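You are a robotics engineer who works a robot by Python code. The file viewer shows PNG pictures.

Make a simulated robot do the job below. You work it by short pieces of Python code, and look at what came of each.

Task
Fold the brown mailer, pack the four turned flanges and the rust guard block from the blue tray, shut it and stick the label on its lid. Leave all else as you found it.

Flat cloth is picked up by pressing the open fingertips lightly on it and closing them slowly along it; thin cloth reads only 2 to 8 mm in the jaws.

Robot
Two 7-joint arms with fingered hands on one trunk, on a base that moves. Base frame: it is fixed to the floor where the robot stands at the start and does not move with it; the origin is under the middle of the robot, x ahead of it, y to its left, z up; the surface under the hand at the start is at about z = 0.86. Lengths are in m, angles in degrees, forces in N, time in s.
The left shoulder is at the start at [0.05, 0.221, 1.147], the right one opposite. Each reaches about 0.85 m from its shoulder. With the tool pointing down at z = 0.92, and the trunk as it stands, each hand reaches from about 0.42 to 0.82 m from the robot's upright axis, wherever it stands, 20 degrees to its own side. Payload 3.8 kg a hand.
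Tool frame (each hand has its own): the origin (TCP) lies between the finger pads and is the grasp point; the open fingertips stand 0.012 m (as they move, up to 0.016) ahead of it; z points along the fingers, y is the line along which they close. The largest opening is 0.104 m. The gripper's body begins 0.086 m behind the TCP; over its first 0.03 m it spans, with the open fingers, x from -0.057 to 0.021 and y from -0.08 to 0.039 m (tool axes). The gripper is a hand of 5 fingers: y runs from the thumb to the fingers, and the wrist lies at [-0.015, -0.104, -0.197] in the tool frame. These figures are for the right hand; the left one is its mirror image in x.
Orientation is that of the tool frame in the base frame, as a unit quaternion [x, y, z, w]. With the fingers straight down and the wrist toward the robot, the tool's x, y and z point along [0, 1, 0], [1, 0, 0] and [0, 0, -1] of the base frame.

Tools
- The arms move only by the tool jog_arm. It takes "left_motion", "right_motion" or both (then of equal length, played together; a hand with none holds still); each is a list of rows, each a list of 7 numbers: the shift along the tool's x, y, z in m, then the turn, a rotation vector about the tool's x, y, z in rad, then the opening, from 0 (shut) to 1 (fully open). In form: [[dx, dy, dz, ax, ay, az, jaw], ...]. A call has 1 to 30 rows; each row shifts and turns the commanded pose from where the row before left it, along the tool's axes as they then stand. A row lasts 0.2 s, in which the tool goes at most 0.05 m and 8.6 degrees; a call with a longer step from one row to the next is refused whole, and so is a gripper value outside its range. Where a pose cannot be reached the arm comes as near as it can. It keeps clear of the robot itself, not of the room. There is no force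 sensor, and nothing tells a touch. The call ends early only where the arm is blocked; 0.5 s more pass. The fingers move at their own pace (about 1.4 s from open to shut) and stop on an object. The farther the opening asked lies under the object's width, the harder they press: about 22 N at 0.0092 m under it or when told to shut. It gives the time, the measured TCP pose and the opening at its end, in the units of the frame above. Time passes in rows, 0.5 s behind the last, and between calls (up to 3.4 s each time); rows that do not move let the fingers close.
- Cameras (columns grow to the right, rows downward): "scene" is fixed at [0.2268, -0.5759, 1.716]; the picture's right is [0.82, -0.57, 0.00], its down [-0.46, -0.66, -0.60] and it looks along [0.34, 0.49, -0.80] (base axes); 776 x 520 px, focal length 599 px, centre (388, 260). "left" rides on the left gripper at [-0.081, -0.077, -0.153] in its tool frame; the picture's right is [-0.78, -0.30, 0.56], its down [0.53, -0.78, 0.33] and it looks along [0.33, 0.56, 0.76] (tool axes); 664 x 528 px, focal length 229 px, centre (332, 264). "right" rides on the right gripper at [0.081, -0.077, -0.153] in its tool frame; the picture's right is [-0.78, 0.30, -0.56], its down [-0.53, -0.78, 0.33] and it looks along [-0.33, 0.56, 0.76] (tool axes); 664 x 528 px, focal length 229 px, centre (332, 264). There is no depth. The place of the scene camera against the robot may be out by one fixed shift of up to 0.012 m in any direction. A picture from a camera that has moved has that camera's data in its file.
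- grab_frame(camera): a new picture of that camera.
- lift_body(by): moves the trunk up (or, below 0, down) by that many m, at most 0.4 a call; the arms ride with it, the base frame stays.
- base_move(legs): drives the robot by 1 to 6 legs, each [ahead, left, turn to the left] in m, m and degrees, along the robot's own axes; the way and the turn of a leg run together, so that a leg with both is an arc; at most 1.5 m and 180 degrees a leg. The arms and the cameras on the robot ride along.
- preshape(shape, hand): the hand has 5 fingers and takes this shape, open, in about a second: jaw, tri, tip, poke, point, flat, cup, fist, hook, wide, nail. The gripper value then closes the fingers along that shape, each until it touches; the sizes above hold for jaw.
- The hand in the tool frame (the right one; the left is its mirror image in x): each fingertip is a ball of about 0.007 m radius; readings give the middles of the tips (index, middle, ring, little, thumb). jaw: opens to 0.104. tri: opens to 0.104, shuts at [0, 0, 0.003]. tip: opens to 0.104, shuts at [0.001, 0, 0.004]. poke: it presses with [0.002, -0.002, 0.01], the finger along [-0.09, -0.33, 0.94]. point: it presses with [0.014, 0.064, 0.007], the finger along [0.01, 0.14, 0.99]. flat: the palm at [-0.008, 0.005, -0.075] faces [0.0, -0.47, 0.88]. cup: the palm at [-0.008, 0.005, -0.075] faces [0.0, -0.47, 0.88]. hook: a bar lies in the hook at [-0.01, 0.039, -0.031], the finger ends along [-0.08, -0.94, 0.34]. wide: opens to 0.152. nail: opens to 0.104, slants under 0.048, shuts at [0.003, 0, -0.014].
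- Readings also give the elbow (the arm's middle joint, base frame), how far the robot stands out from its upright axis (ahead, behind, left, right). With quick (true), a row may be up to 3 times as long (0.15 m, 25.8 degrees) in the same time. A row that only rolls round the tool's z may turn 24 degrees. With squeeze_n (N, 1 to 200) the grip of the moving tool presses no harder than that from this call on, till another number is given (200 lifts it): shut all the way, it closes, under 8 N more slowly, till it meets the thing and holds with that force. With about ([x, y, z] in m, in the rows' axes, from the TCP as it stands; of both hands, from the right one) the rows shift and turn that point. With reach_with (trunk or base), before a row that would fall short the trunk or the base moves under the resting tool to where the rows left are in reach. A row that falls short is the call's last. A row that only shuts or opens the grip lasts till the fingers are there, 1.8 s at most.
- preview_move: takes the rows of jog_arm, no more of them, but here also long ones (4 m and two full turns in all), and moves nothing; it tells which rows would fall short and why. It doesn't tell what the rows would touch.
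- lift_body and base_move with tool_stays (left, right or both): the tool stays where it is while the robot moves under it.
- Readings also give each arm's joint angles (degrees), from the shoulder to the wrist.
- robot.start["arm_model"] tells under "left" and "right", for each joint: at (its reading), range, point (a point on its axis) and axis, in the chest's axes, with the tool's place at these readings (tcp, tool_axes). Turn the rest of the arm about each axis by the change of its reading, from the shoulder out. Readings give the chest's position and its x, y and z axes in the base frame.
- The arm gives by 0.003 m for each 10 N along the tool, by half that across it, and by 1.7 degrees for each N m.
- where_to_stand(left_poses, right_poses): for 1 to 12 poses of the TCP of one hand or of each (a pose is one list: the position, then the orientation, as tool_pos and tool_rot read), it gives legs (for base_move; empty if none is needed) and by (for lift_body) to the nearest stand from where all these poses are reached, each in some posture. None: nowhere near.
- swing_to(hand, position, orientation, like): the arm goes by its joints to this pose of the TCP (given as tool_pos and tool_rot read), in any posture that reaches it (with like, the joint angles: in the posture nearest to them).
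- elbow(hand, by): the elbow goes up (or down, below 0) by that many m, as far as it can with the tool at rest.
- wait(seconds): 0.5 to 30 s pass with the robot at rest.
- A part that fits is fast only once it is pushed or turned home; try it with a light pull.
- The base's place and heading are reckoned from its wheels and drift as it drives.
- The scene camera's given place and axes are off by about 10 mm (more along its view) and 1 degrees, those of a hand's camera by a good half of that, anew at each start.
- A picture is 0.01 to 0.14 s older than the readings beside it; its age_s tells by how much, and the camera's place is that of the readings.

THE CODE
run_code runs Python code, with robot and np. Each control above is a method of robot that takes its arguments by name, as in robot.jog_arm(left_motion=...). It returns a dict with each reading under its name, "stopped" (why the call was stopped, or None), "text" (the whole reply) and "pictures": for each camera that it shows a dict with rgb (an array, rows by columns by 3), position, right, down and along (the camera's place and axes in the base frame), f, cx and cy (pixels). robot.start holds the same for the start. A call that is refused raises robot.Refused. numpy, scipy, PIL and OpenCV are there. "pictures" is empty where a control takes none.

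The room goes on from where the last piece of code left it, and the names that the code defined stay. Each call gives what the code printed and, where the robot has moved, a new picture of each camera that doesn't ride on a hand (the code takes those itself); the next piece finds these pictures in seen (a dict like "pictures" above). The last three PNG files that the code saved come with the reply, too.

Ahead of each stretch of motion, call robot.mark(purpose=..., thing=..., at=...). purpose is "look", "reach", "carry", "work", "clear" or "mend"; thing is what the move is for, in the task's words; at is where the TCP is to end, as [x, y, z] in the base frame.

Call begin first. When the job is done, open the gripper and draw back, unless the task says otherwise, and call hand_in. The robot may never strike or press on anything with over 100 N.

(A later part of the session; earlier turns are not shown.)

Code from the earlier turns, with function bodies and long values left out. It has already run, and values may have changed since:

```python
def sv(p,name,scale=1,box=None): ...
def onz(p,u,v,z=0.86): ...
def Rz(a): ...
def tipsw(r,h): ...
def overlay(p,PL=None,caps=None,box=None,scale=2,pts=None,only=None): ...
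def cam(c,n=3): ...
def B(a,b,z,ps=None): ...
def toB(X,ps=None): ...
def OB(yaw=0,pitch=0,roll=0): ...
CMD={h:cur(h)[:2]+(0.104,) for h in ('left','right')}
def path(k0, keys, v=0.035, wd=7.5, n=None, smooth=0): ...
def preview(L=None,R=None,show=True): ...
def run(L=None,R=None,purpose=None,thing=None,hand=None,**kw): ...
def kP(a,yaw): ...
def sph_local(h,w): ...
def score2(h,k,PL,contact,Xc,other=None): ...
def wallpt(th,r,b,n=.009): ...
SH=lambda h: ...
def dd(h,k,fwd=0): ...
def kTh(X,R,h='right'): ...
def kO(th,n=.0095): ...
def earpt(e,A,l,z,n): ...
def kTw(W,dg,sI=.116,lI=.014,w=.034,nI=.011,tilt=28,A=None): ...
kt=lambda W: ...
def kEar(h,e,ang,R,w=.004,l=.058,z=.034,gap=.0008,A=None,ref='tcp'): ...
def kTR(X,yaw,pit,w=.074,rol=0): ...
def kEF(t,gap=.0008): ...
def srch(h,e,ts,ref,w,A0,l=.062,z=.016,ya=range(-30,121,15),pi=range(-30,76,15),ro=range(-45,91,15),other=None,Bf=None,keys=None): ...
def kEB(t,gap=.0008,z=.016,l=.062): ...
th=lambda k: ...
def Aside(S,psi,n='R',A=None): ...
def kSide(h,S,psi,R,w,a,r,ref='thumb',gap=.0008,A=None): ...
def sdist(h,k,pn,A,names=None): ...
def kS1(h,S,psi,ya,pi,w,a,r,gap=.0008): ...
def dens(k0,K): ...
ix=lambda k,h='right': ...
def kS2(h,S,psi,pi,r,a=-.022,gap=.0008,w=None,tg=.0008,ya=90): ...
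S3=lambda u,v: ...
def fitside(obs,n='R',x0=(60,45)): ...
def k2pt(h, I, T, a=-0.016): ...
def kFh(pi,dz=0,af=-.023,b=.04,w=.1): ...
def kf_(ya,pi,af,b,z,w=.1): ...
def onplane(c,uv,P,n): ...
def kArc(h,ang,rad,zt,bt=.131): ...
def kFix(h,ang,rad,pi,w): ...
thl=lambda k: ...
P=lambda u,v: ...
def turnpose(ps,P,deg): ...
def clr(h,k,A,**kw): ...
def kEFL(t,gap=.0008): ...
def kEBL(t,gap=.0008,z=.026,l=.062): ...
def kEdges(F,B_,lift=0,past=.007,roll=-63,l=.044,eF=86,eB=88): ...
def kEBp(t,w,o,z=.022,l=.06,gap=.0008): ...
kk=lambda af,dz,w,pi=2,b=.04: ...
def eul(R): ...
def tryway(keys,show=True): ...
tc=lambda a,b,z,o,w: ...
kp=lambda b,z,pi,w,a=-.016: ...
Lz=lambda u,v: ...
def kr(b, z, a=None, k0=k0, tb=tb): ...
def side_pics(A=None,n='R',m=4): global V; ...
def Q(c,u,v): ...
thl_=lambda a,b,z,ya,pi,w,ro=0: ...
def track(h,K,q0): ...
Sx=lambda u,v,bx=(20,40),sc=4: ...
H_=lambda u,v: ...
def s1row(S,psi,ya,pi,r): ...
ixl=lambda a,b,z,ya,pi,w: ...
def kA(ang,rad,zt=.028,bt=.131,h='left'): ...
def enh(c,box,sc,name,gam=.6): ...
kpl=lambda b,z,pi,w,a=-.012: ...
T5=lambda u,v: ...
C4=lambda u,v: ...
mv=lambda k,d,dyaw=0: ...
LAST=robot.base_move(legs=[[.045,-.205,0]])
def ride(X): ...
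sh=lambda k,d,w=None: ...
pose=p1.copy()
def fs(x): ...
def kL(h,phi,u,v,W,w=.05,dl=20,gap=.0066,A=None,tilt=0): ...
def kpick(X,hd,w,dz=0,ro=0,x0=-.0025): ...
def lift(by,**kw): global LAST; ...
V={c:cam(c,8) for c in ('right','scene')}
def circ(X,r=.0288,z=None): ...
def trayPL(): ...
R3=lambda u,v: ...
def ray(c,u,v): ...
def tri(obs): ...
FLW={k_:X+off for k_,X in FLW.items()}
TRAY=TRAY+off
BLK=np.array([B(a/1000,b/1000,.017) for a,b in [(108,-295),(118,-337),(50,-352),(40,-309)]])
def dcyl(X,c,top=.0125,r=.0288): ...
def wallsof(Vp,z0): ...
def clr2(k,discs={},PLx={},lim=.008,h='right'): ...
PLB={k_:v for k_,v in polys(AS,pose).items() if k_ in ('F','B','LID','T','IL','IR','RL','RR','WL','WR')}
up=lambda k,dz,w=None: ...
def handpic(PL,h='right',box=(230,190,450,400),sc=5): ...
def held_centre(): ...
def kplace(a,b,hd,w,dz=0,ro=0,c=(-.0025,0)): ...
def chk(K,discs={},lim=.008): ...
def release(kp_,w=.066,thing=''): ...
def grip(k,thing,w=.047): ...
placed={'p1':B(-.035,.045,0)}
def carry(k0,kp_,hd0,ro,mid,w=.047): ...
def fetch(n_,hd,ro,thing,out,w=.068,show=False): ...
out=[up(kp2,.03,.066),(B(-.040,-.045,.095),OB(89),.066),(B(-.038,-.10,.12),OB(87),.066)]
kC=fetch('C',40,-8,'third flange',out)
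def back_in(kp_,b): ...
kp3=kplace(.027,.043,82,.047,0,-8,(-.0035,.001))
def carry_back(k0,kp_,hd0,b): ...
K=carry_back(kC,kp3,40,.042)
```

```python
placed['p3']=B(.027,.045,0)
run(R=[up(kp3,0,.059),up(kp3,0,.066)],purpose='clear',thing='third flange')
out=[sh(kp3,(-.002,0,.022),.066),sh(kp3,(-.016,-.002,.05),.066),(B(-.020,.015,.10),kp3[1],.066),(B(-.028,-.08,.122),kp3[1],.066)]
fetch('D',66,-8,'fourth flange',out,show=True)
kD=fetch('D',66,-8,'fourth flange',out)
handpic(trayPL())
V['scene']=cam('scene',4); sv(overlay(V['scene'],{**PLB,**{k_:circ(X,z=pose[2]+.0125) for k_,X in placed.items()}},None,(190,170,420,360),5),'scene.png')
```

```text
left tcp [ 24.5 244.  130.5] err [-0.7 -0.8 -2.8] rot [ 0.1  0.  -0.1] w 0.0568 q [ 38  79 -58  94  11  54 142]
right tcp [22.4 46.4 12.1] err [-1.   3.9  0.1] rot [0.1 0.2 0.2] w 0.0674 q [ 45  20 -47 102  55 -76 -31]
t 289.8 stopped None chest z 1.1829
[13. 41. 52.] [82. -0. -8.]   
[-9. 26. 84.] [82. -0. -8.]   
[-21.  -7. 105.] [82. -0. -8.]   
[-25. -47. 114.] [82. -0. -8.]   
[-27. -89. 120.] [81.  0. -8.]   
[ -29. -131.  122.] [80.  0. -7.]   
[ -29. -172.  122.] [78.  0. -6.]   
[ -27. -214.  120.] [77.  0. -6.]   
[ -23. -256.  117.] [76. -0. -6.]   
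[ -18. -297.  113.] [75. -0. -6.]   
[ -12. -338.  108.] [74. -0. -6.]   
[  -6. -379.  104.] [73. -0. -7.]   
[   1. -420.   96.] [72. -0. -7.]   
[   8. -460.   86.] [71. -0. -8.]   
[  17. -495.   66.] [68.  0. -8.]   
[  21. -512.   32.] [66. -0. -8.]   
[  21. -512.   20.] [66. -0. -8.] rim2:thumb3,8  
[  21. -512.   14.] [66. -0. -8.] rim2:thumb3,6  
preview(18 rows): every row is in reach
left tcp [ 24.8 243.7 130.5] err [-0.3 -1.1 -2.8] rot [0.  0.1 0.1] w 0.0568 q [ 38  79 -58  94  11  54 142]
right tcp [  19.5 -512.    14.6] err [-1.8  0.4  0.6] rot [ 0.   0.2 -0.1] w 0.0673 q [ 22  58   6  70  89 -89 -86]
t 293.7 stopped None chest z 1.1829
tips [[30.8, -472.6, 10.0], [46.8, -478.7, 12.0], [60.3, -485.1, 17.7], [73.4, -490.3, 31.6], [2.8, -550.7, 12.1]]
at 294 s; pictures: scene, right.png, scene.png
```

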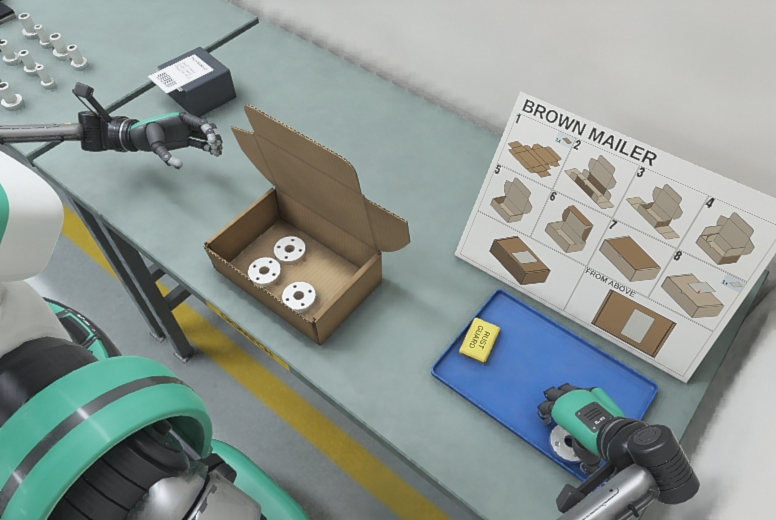

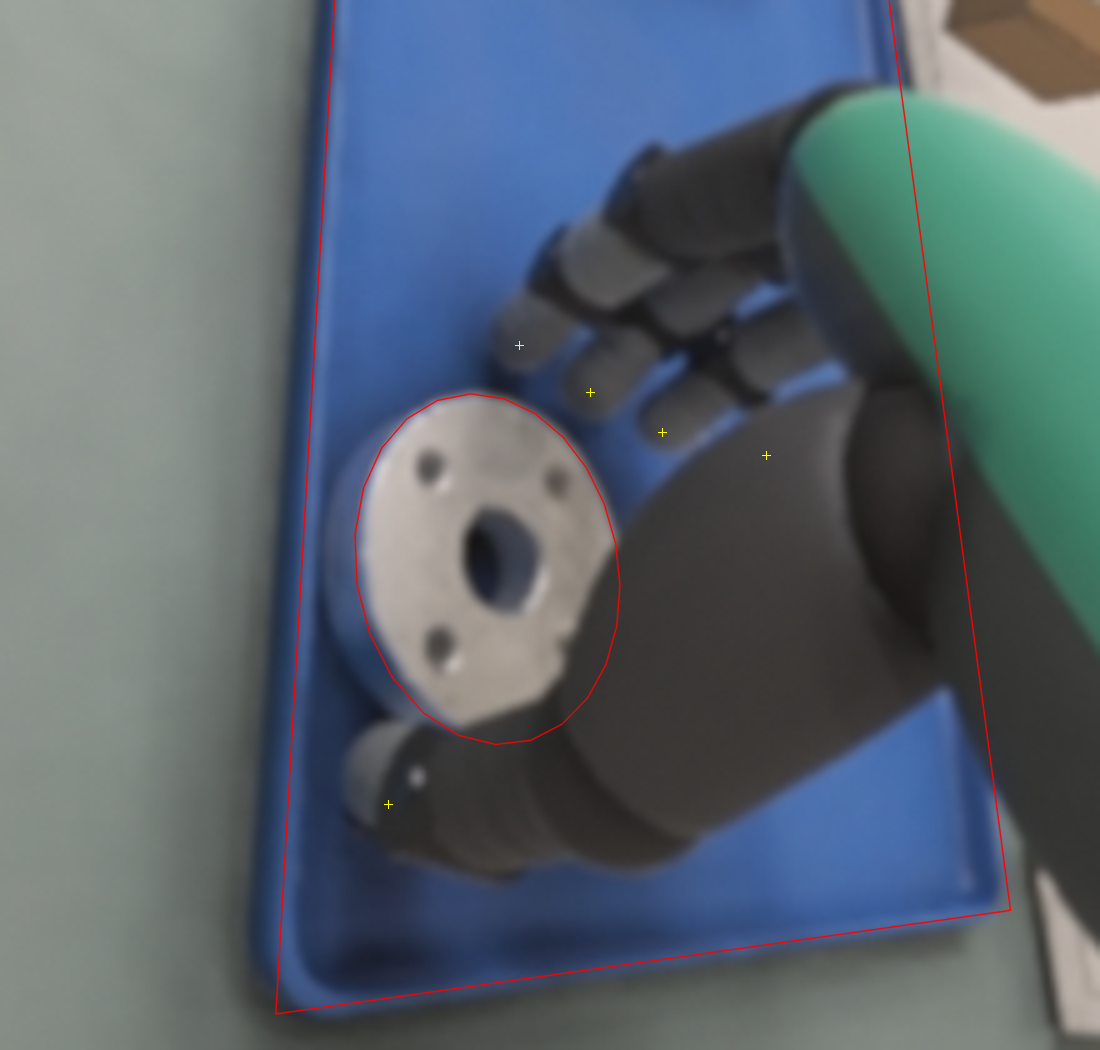

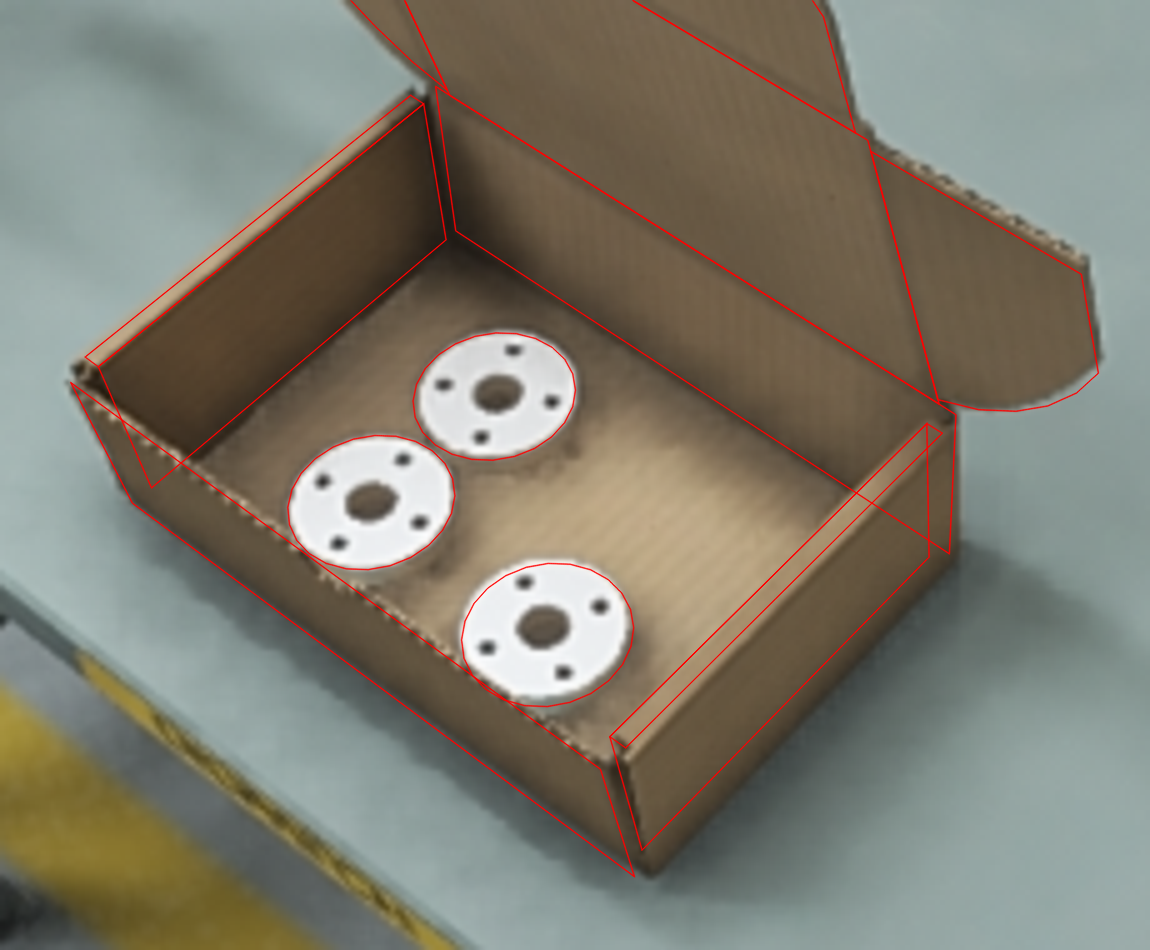

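```python
grip(kD,'fourth flange'); FLW.pop('D')
assert .045<LAST['right_grip_width']<.06
kp4=kplace(.026,-.041,82,.047,0,-8,(-.004,.001))
def back_in(kp_,b): return [(B(-.024,-.095,.122),OB(82,0,-8),.047),(B(-.016,b-.002,.095),kp_[1],.047),(B(.008,b,.048),kp_[1],.047),up(kp_,.022)]
K=carry_back(kD,kp4,66,-.042); chk(K,placed); preview(R=K)
```

```text
left tcp [ 24.8 244.  130.3] err [-0.4 -0.8 -3. ] rot [0.  0.1 0.1] w 0.0568 q [ 38  79 -58  94  11  54 142]
right tcp [  21.4 -510.8   14.7] err [0.1 1.6 0.7] rot [0.2 0.2 0.1] w 0.0499 q [ 22  58   6  70  89 -89 -86]
t 295.2 stopped None chest z 1.1831
tips [[30.6, -477.2, 9.7], [45.8, -483.8, 12.2], [56.9, -495.3, 17.8], [70.5, -500.9, 32.8], [9.6, -538.1, 11.9]] [-0.0029  0.0029  0.0327]
[  21. -512.   20.] [66. -0. -8.]   
[  16. -500.   56.] [67. -0. -8.]   
[   5. -471.   81.] [69. -0. -8.]   
[  -2. -432.   91.] [71. -0. -8.]   
[  -7. -393.  100.] [72. -0. -8.]   
[ -12. -353.  105.] [73. -0. -8.]   
[ -16. -313.  111.] [75. -0. -8.]   
[ -20. -273.  115.] [76. -0. -8.]   
[ -22. -232.  119.] [77. -0. -8.]   
[ -25. -192.  122.] [79. -0. -8.]   
[ -24. -151.  122.] [80. -0. -8.]   
[ -23. -111.  119.] [81. -0. -8.]   
[-20. -72. 110.] [82. -0. -8.]   
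[-10. -44.  84.] [82. -0. -8.]   
[  8. -42.  48.] [82. -0. -8.]   
[ 19. -41.  36.] [82. -0. -8.]   
[ 22. -41.  28.] [82. -0. -8.] LID:palm,7  
[ 22. -41.  20.] [82. -0. -8.]   
[ 22. -41.  14.] [82. -0. -8.]   
[ 22. -41.  12.] [82. -0. -8.]   
preview(20 rows): every row is in reach
at 295 s; pictures: scene
```

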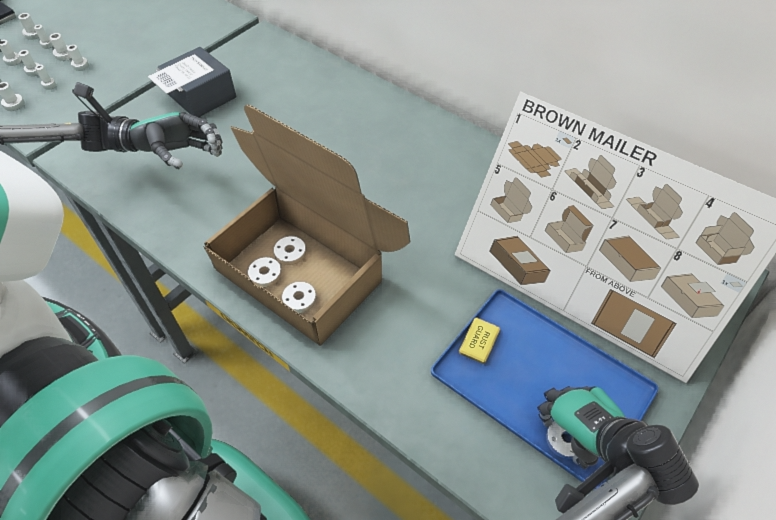

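```python
run(R=K,purpose='carry',thing='fourth flange')
handpic({**PLB,'p':circ(B(.026,-.041,.0125)),'p2':circ(placed['p2'],z=pose[2]+.0125)},box=(150,130,500,480),sc=3)
V['scene']=cam('scene',8); sv(overlay(V['scene'],{'b':BLK,'t':TRAY},None,(425,285,535,390),10),'scene.png')
```

```text
left tcp [ 24.6 243.7 130.6] err [-0.6 -1.2 -2.7] rot [0. 0. 0.] w 0.0568 q [ 38  79 -58  94  11  54 142]
right tcp [ 23.  -40.1  14. ] err [1.  1.4 2. ] rot [0.4 0.2 0.1] w 0.0498 q [ 40  31 -40 108  63 -76 -37]
t 299.4 stopped None chest z 1.1827
tips [[21.9, -6.7, 9.5], [38.6, -9.0, 11.6], [52.8, -15.4, 17.2], [67.4, -17.1, 32.2], [18.0, -69.7, 10.7]]
at 299 s; pictures: scene, right.png, scene.png
```

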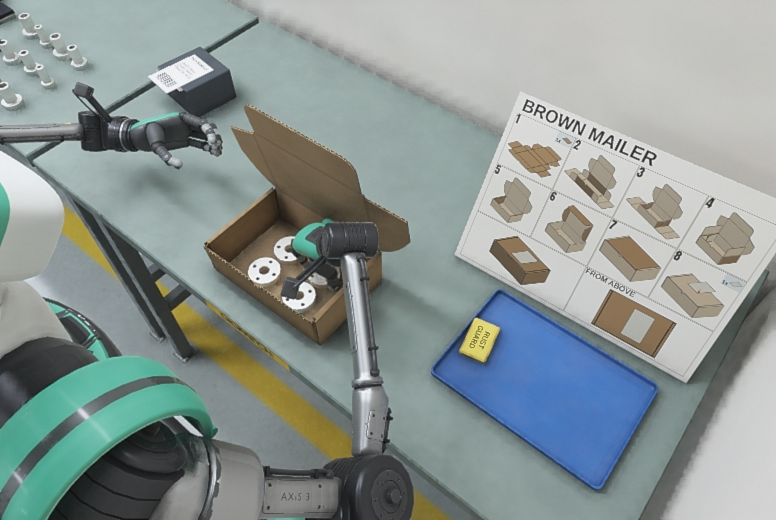

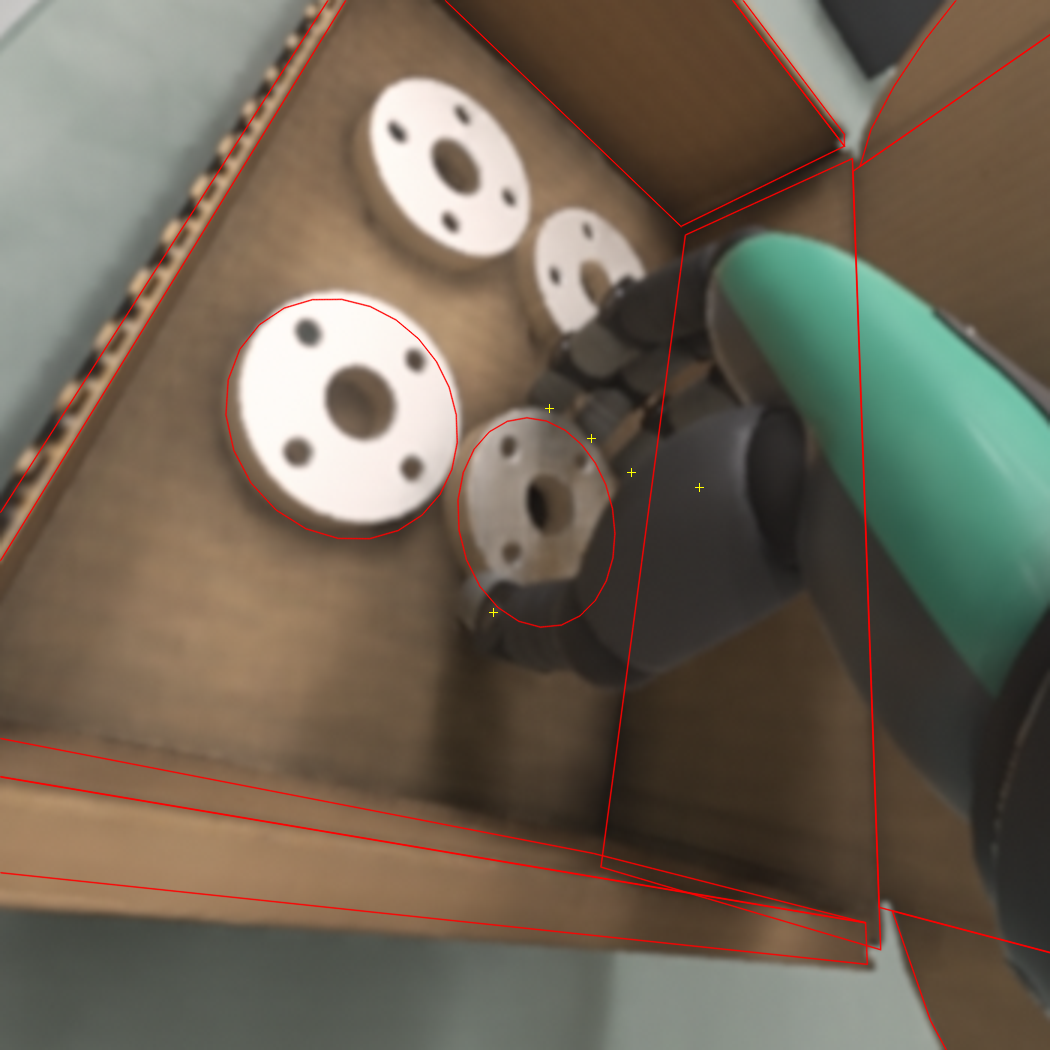

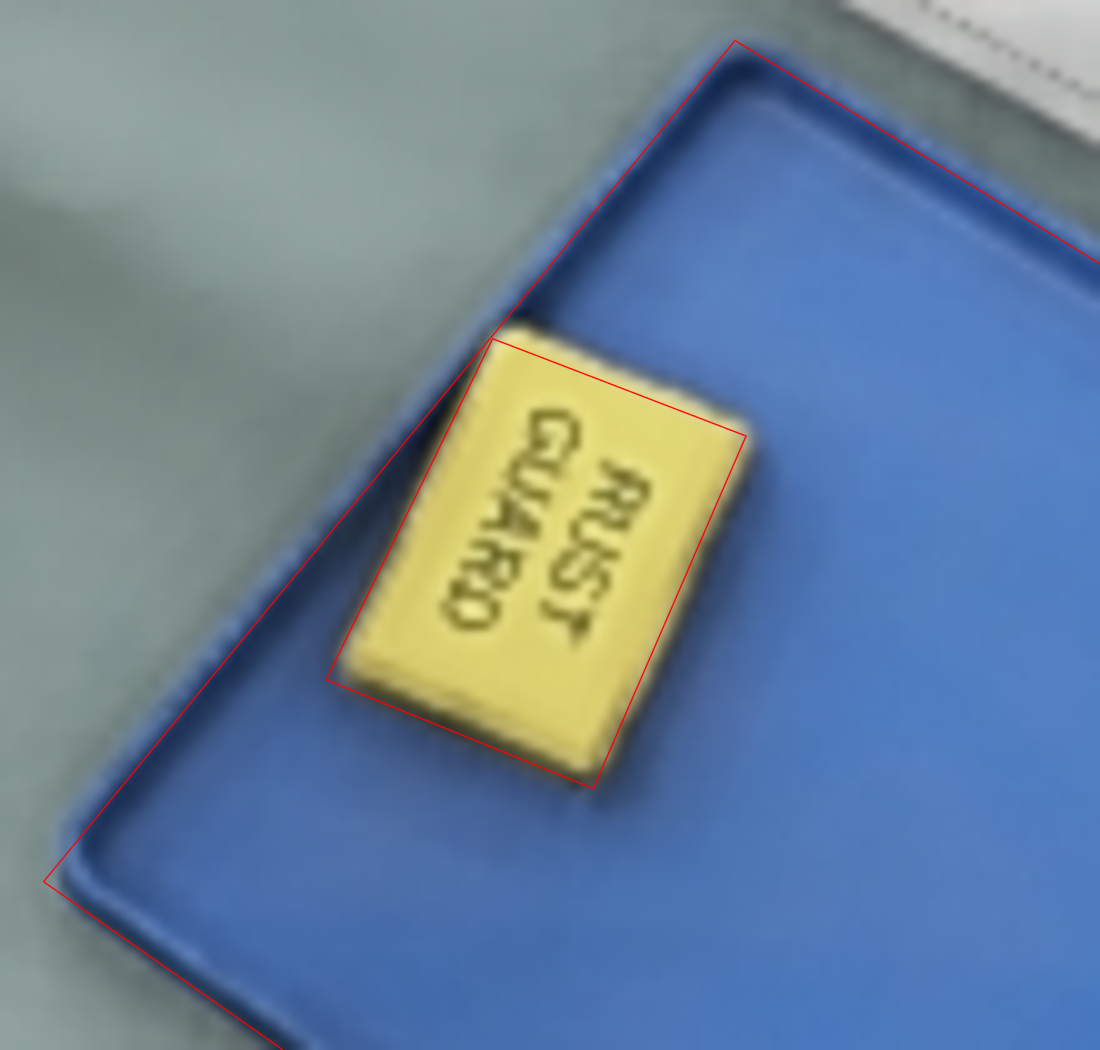

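```python
placed['p4']=B(.027,-.039,0)
run(R=[up(kp4,0,.059),up(kp4,0,.066)],purpose='clear',thing='fourth flange')
kK=kpick(B(.0805,-.323,0),10.5,.081,.0025,0,x0=.0035)
keys=[sh(kp4,(-.002,0,.022),.066),sh(kp4,(-.018,-.002,.052),.066),(B(-.030,-.055,.105),OB(76,0,-7),.07),(B(-.036,-.13,.124),OB(60,0,-5),.078),(B(-.020,-.24,.115),OB(35,0,-2),.081),(B(.055,-.315,.08),OB(16),.081),up(kK,.04),up(kK,.018)]
K=path(CMD['right'],keys,v=.04,smooth=1)+[up(kK,.006),kK]
chk(K,placed); preview(R=K)
```

```text
left tcp [ 24.6 243.5 130.6] err [-0.5 -1.4 -2.7] rot [0.1 0.2 0. ] w 0.0568 q [ 38  79 -58  94  11  54 142]
right tcp [ 23.3 -40.   11.5] err [ 1.4  1.5 -0.5] rot [ 0.6  0.1 -0. ] w 0.0679 q [ 40  31 -40 108  63 -76 -38]
t 301.3 stopped None chest z 1.1827
[ 12. -42.  48.] [82. -0. -8.]   
[ -9. -48.  79.] [80.  0. -8.]   
[-27. -65. 103.] [74.  0. -7.]   
[-33. -96. 115.] [67.  0. -6.]   
[ -34. -128.  120.] [60.  0. -5.]   
[ -32. -160.  122.] [53.  0. -4.]   
[ -27. -191.  119.] [46.  0. -3.]   
[ -20. -221.  115.] [39.  0. -3.]   
[  -5. -251.  108.] [32.  0. -2.]   
[  18. -278.   97.] [25.  0. -1.]   
[  43. -302.   85.] [19.  0. -0.]   
[  69. -321.   66.] [13. -0.  0.]   
[  81. -326.   33.] [10. -0.  0.]   
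[  81. -326.   21.] [10. -0.  0.] blk:thumb3,5  
[  81. -326.   15.] [10. -0.  0.] rim3:index3,7 blk:thumb3,3  
preview(15 rows): every row is in reach
at 301 s; pictures: scene
```

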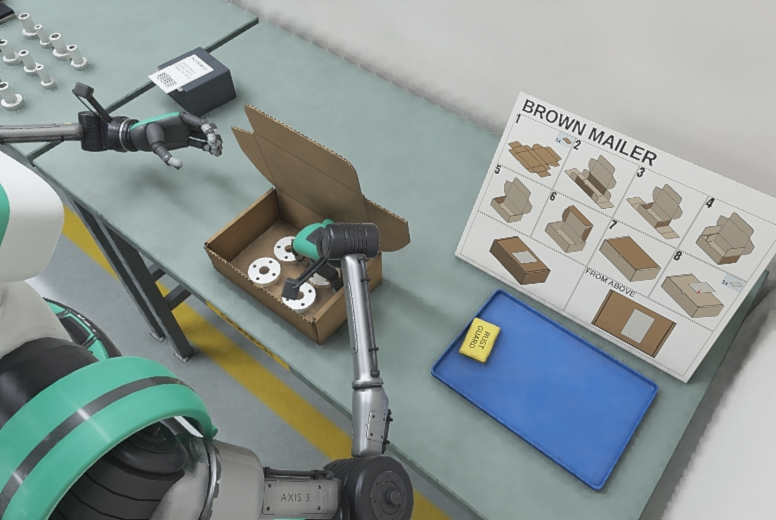

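```python
K=K[:-2]+[up(kK,.011),up(kK,.004),kK]
run(R=K,purpose='reach',thing='rust guard block')
handpic({'b':BLK+Rz(pose[3])@np.array([.002,0,0]),'t':TRAY})
V['scene']=cam('scene',4); sv(overlay(V['scene'],{**PLB,**{k_:circ(X,z=pose[2]+.0125) for k_,X in placed.items()}},None,(190,170,420,360),5),'scene.png')
```

```text
left tcp [ 24.1 246.7 129.9] err [-1.   1.8 -3.4] rot [-0.1  0.   0.1] w 0.0568 q [ 38  79 -58  94  11  54 142]
right tcp [  82.2 -326.1   21.7] err [1.1 0.3 6.7] rot [-0.4  0.9 -0.1] w 0.0807 q [ 21  50  -9 106  49 -72   8]
t 305.0 stopped None chest z 1.1823
tips [[128.1, -311.2, 17.6], [131.9, -328.2, 17.2], [133.8, -344.1, 21.2], [135.7, -359.0, 35.0], [33.3, -335.6, 19.2]]
at 305 s; pictures: scene, right.png, scene.png
```

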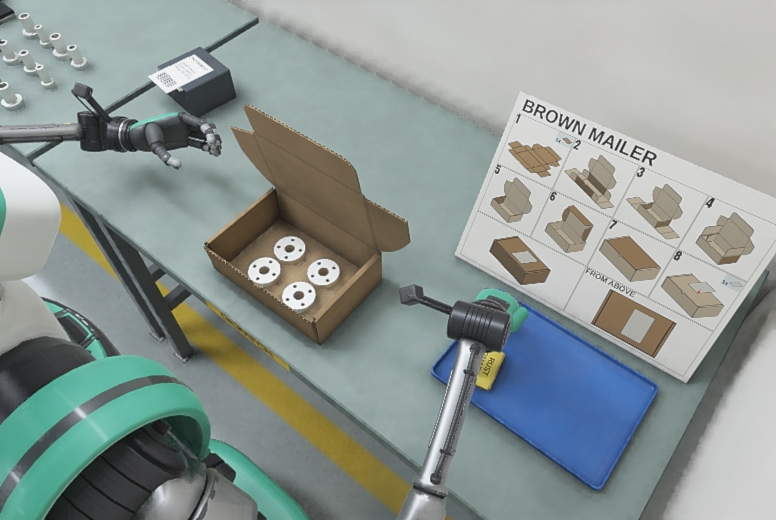

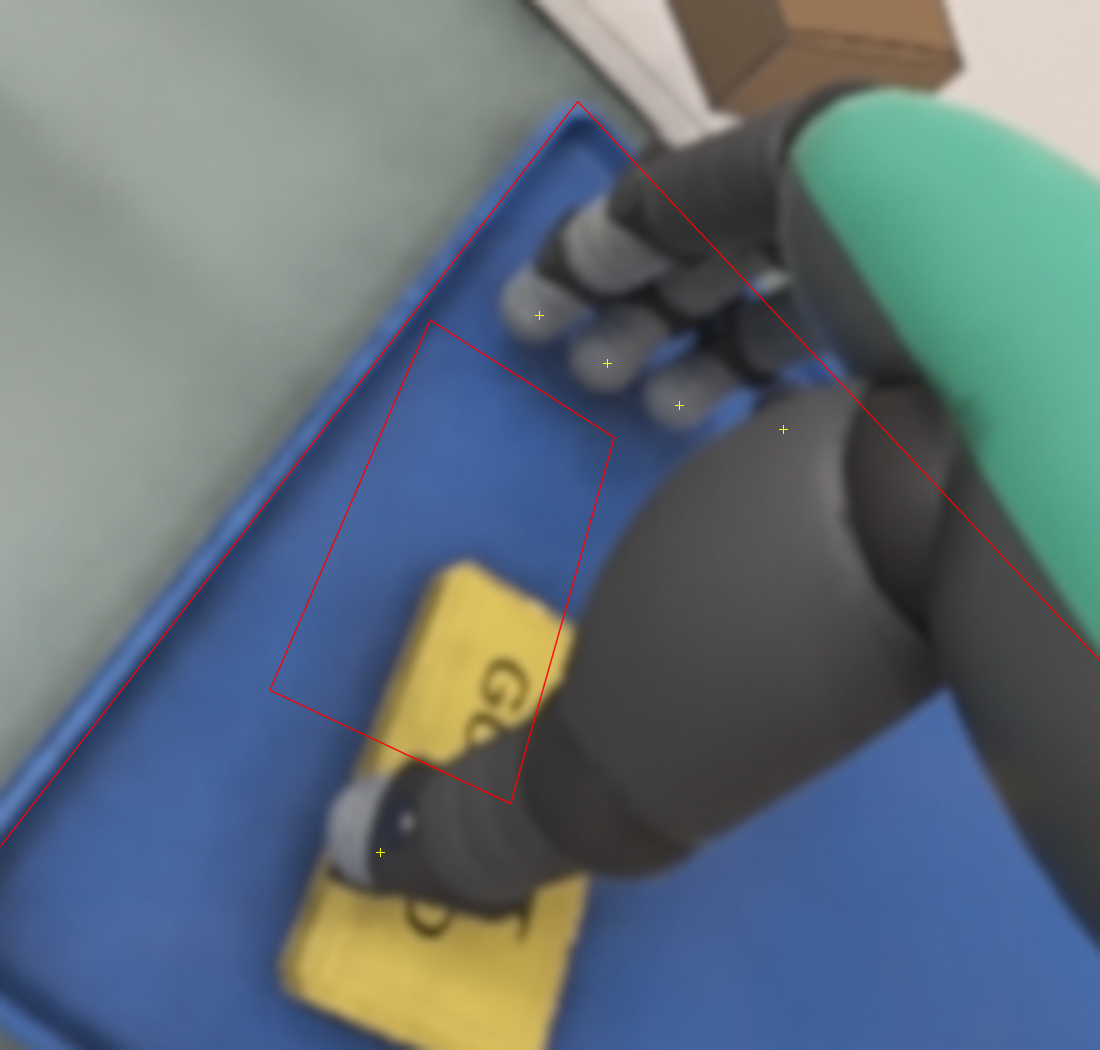

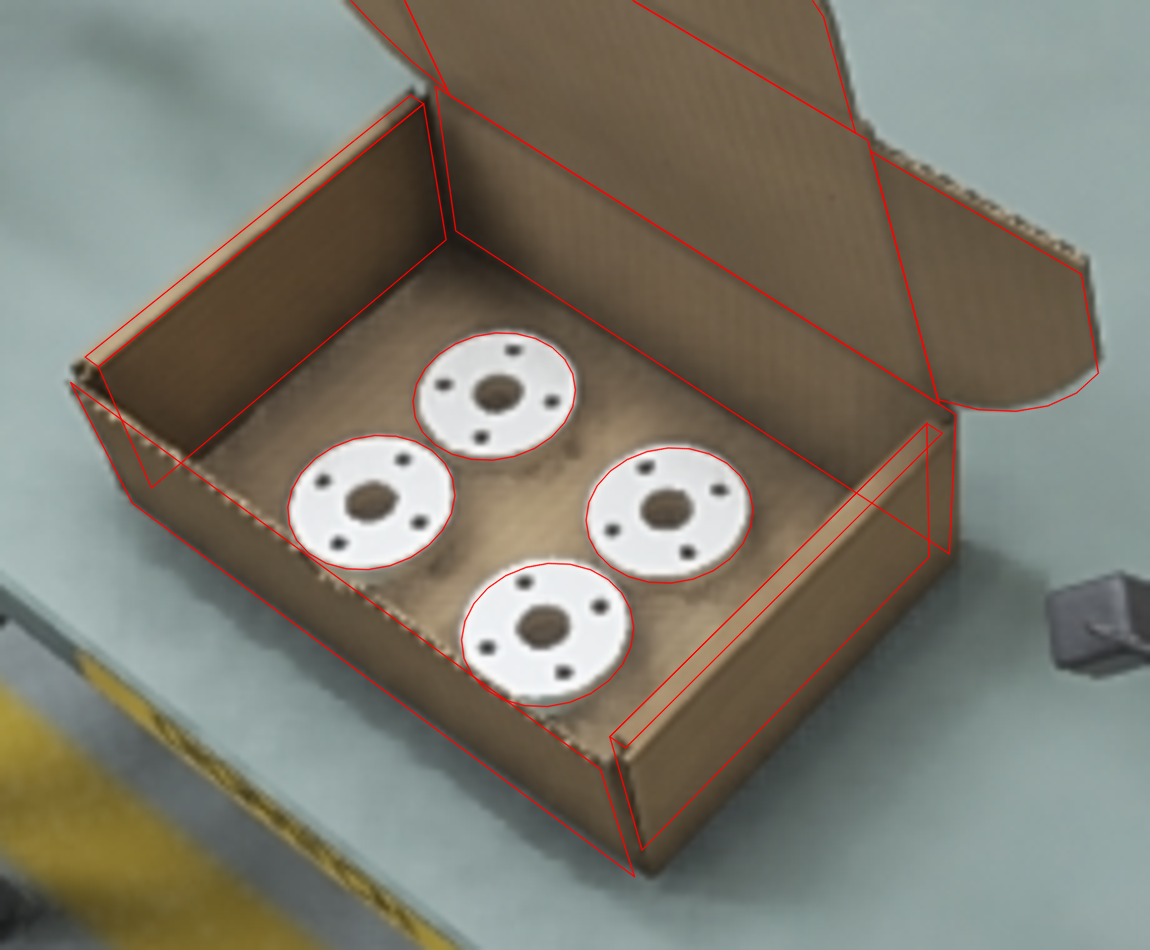

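```python
V={c:cam(c,8) for c in ('right','scene','left')}
enh('right',(250,280,380,430),7,'right.png',1); enh('scene',(440,325,530,410),11,'scene.png',1)
print(LAST['text'])
```

```text
t: 305.0
left_tool_pos: [0.3884, 0.2428, 0.9924]
left_tool_rot: [0.494, 0.513, -0.442, 0.546]
left_grip_width: 0.0568
left_shape: jaw
left_fingertips: [[-0.0065, 0.0353, 0.004], [0.011, 0.0372, 0.004], [0.0276, 0.0359, -0.0001], [0.0426, 0.0392, -0.0116], [0.0006, -0.0378, 0.0031]]
left_joint angles: [37.5, 78.7, -57.8, 93.8, 10.8, 53.5, 142.1]
left_elbow: [-0.0297, 0.3878, 1.1144]
right_tool_pos: [0.6097, -0.2887, 0.8842]
right_tool_rot: [0.521, 0.854, -0.008, -0.003]
right_grip_width: 0.0807
right_shape: jaw
right_fingertips: [[0.0064, 0.0479, 0.0033], [-0.011, 0.0485, 0.0037], [-0.027, 0.0475, -0.0002], [-0.042, 0.0464, -0.0139], [-0.0005, -0.0498, 0.0033]]
right_joint angles: [20.7, 49.5, -8.6, 106.3, 48.6, -72.3, 7.7]
right_elbow: [0.2523, -0.512, 0.9997]
right joints allow a turn about the tool's z of: [80.0, -170.0]
trunk travel left (down, up): [-0.254, 0.202]
robot x, y, heading: [0.0168, -0.1227, 16.3]
stands out: [0.597, 0.385, 0.565, 0.515]
chest position: [0.0165, -0.1208, 1.1823]
chest axes: [[0.9544, 0.2787, -0.1074], [-0.2804, 0.9599, -0.0013], [0.1027, 0.0314, 0.9942]]
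at 305 s; pictures: right.png, scene.png
```

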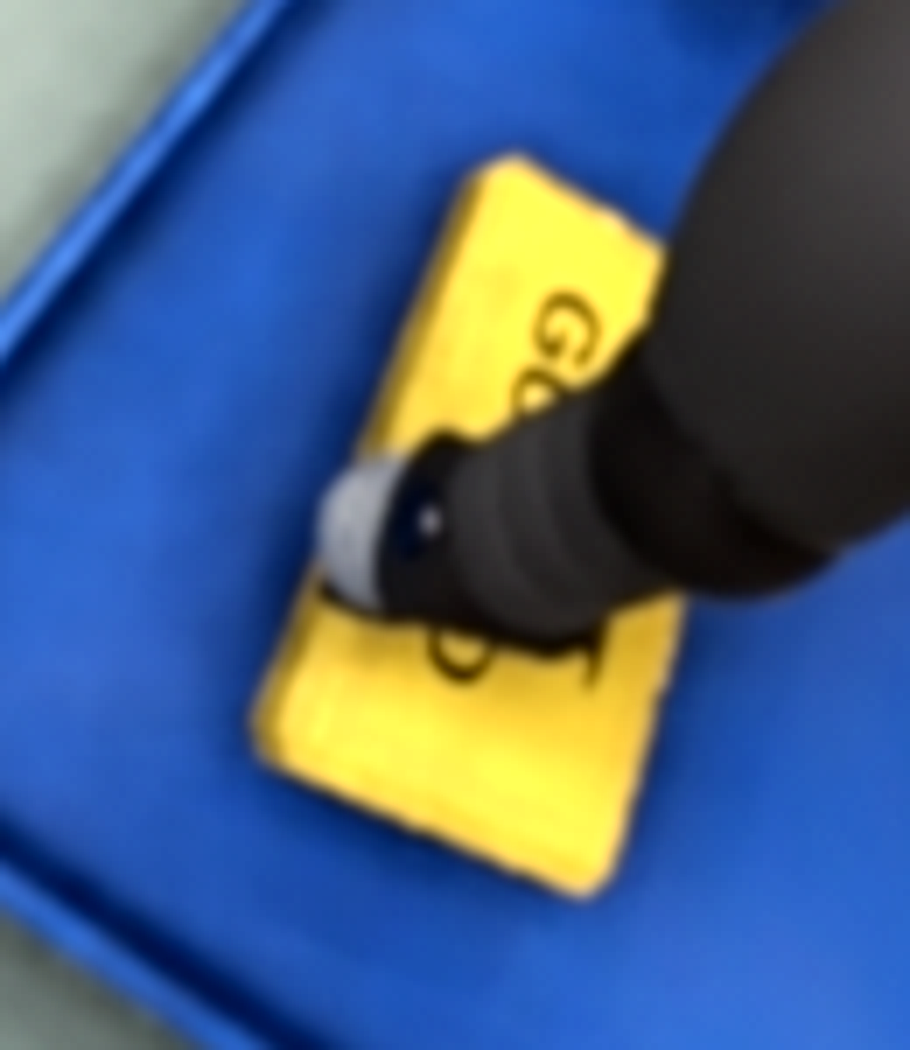

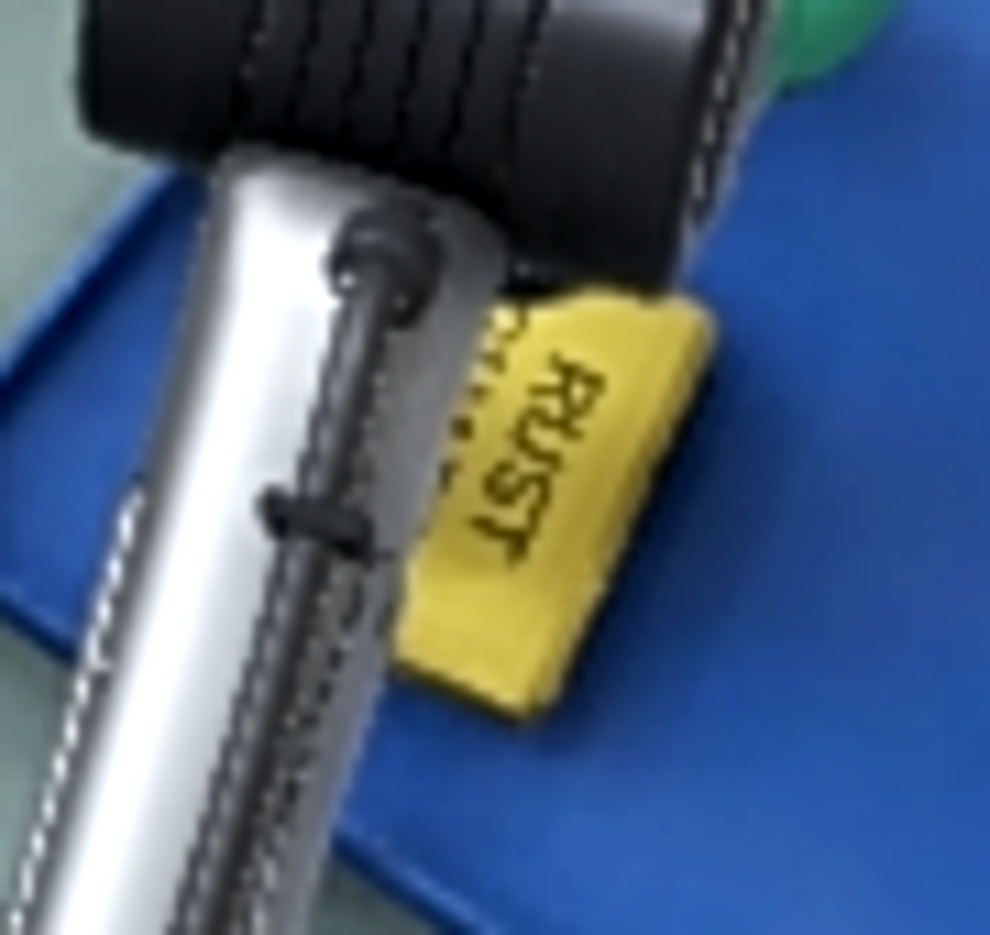

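```python
for z in (.010,.015,.02):
    print(z,[(toB(onz(V[c],*Q(c,*uv),pose[2]+z))*1000).round()[:2].tolist() for c,uv in (('right',(497,148)),('right',(245,745)),('right',(603,906)),('scene',(540,728)),('scene',(720,312)))])
X,e=tri([(V['right'],Q('right',600,902)),(V['scene'],Q('scene',538,724))]); print((toB(X)*1000).round(1),e,(toB(V['right']['position'])*1000).round())
```

```text
0.01 [[82.0, -325.0], [13.0, -335.0], [21.0, -381.0], [20.0, -381.0], [90.0, -367.0]]
0.015 [[79.0, -323.0], [13.0, -333.0], [20.0, -378.0], [17.0, -382.0], [87.0, -368.0]]
0.02 [[77.0, -321.0], [12.0, -331.0], [20.0, -374.0], [15.0, -383.0], [84.0, -369.0]]
[  21.  -380.9    9.3] [[-0.8, 0.7], [0.4, -0.3]] [ -10. -264.  177.]
at 305 s; pictures: none, as the robot has not moved
```

```python
BLK=np.array([B(a/1000,b/1000,.012) for a,b in [(82,-325),(90,-368),(21,-380),(13,-335)]])
kK=kpick(B(.0515,-.352,0),10,.085,.0018,0,x0=-.004)
K=[up(CMD['right'],.012,.083),sh(CMD['right'],(-.005,-.004,.024),.085),sh(kK,(.008,.007,.026)),up(kK,.022)]
run(R=K,purpose='mend',thing='rust guard block')
handpic({'b':BLK,'t':TRAY})
```

```text
left tcp [ 25.  244.5 130.5] err [-0.1 -0.4 -2.8] rot [0.1 0.2 0. ] w 0.0568 q [ 38  79 -58  94  11  54 142]
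right tcp [  50.3 -347.1   34.4] err [-0.5  1.  -1.9] rot [-0.1  0.1  0.1] w 0.0837 q [ 10  54   1 113  53 -71   8]
t 306.3 stopped None chest z 1.1821
tips [[99.3, -332.4, 30.3], [100.6, -349.1, 29.5], [105.0, -366.2, 34.2], [103.9, -380.5, 47.3], [1.4, -356.3, 31.2]]
at 306 s; pictures: scene, right.png
```

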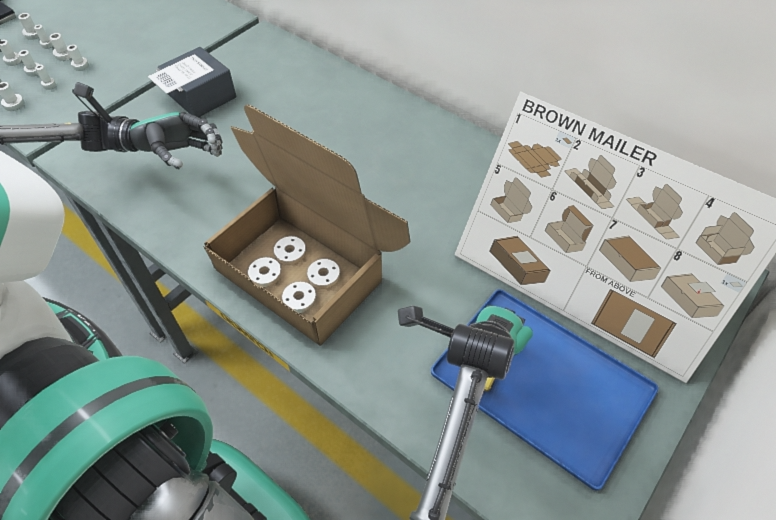

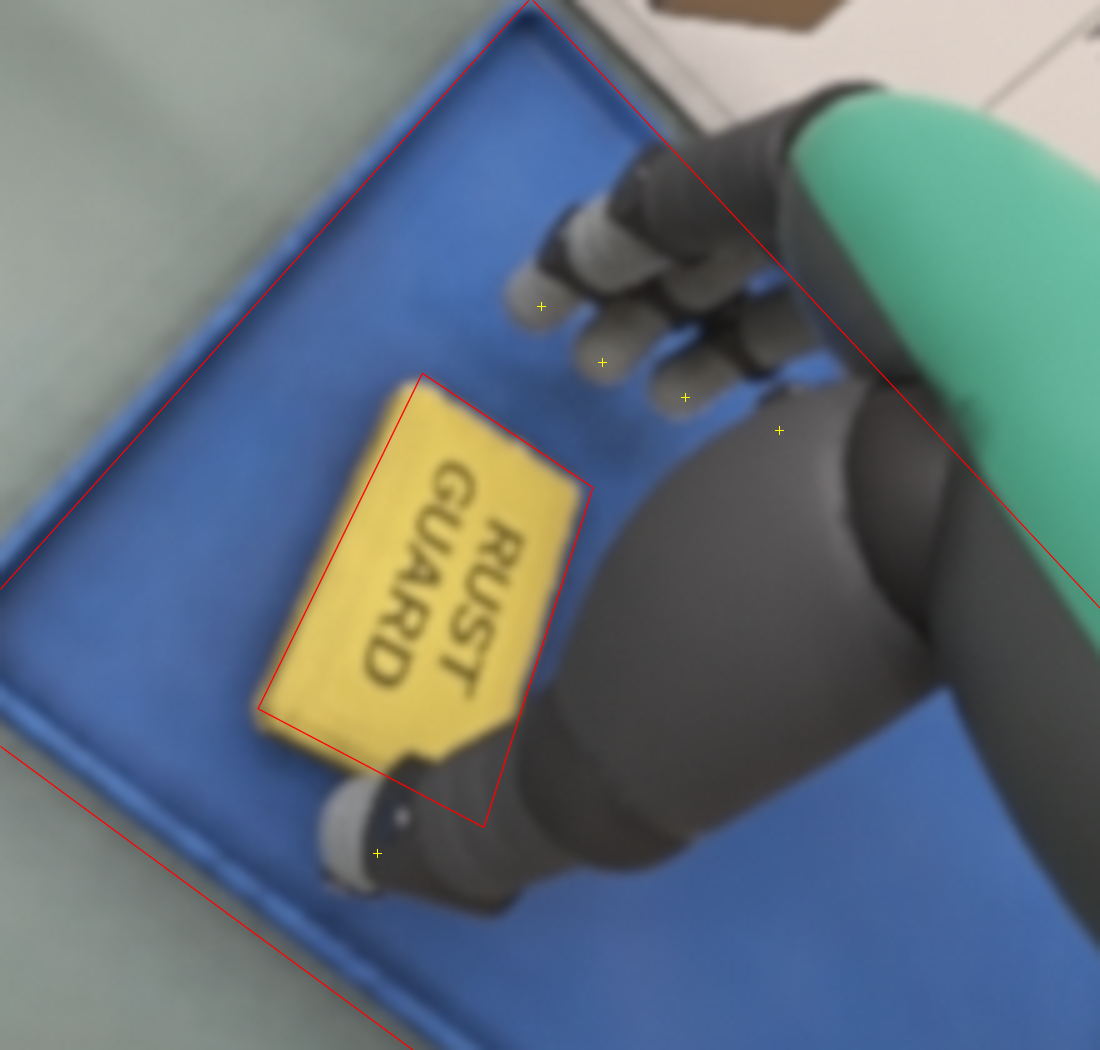

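```python
K=[up(kK,.015),up(kK,.009),up(kK,.004),up(kK,.001)]
run(R=K,purpose='reach',thing='rust guard block')
handpic({'b':BLK,'t':TRAY})
```

```text
left tcp [ 24.9 244.5 130.5] err [-0.2 -0.4 -2.8] rot [0.1 0.2 0. ] w 0.0568 q [ 38  79 -58  94  11  54 142]
right tcp [  51.2 -347.2   13.6] err [ 0.4  0.9 -1.7] rot [-0.2  0.2  0.1] w 0.0836 q [  9  53   0 111  52 -69   7]
t 307.4 stopped None chest z 1.1821
tips [[100.2, -332.5, 9.4], [101.6, -349.2, 8.7], [105.9, -366.3, 13.4], [104.9, -380.5, 26.4], [2.3, -356.4, 10.5]]
at 307 s; pictures: scene, right.png
```

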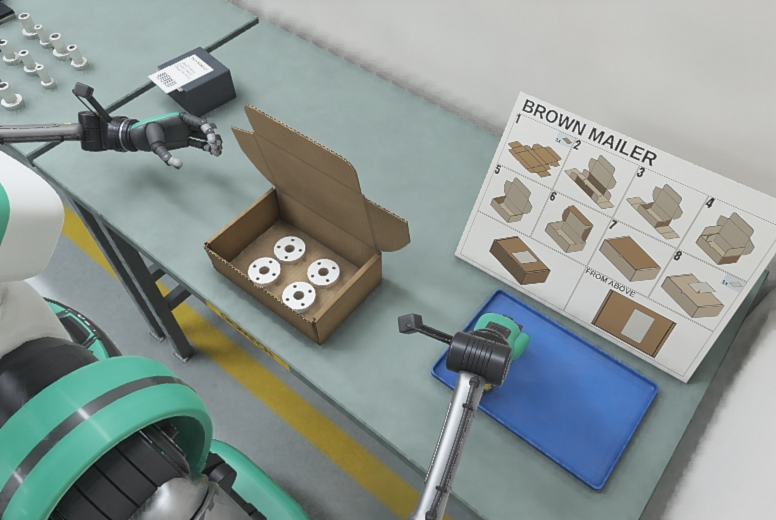

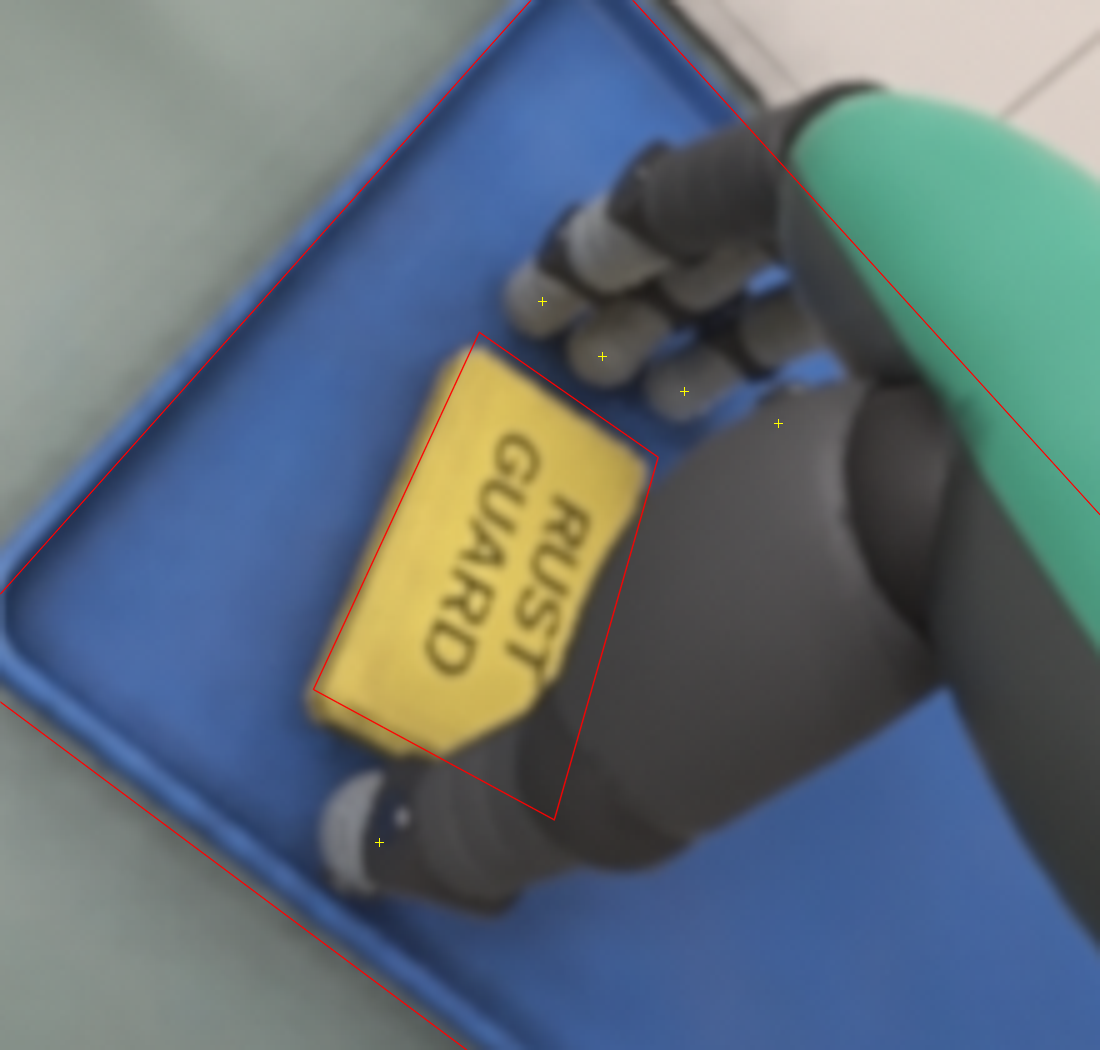

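```python
kg=sh(kK,(-.0015,0,.0005))
run(R=[up(kg,0,.074),up(kg,0,.058),up(kg,0,.058)],purpose='reach',thing='rust guard block',squeeze_n=6)
print('tips',(np.array([toB(x) for x in tipsw(LAST,'right')])*1000).round(1).tolist())
run(R=[up(kg,.006,.058),up(kg,.018,.058),up(kg,.036,.058)],purpose='carry',thing='rust guard block')
handpic({'b':BLK,'t':TRAY})
```

```text
left tcp [ 24.9 244.5 130.5] err [-0.2 -0.4 -2.8] rot [0.1 0.2 0. ] w 0.0568 q [ 38  79 -58  94  11  54 142]
right tcp [  50.2 -347.1   14.3] err [ 0.9  1.  -0.5] rot [-0.1  0.1  0.1] w 0.0648 q [  8  53   0 112  51 -69   7]
t 308.7 stopped None chest z 1.1821
tips [[88.2, -334.1, 9.7], [93.3, -350.8, 10.3], [95.1, -367.1, 14.2], [93.6, -381.6, 26.6], [11.3, -353.1, 11.3]]
left tcp [ 24.9 244.5 130.5] err [-0.2 -0.4 -2.8] rot [0.1 0.2 0. ] w 0.0568 q [ 38  79 -58  94  11  54 142]
right tcp [  49.4 -348.7   48.8] err [ 0.1 -0.6 -2. ] rot [-0.2  0.2  0.1] w 0.0647 q [ 11  55   2 114  54 -73   8]
t 309.8 stopped None chest z 1.1821
tips [[87.4, -335.7, 44.2], [92.5, -352.4, 44.8], [94.3, -368.7, 48.6], [92.8, -383.2, 61.1], [10.5, -354.7, 45.8]]
at 310 s; pictures: scene, right.png
```

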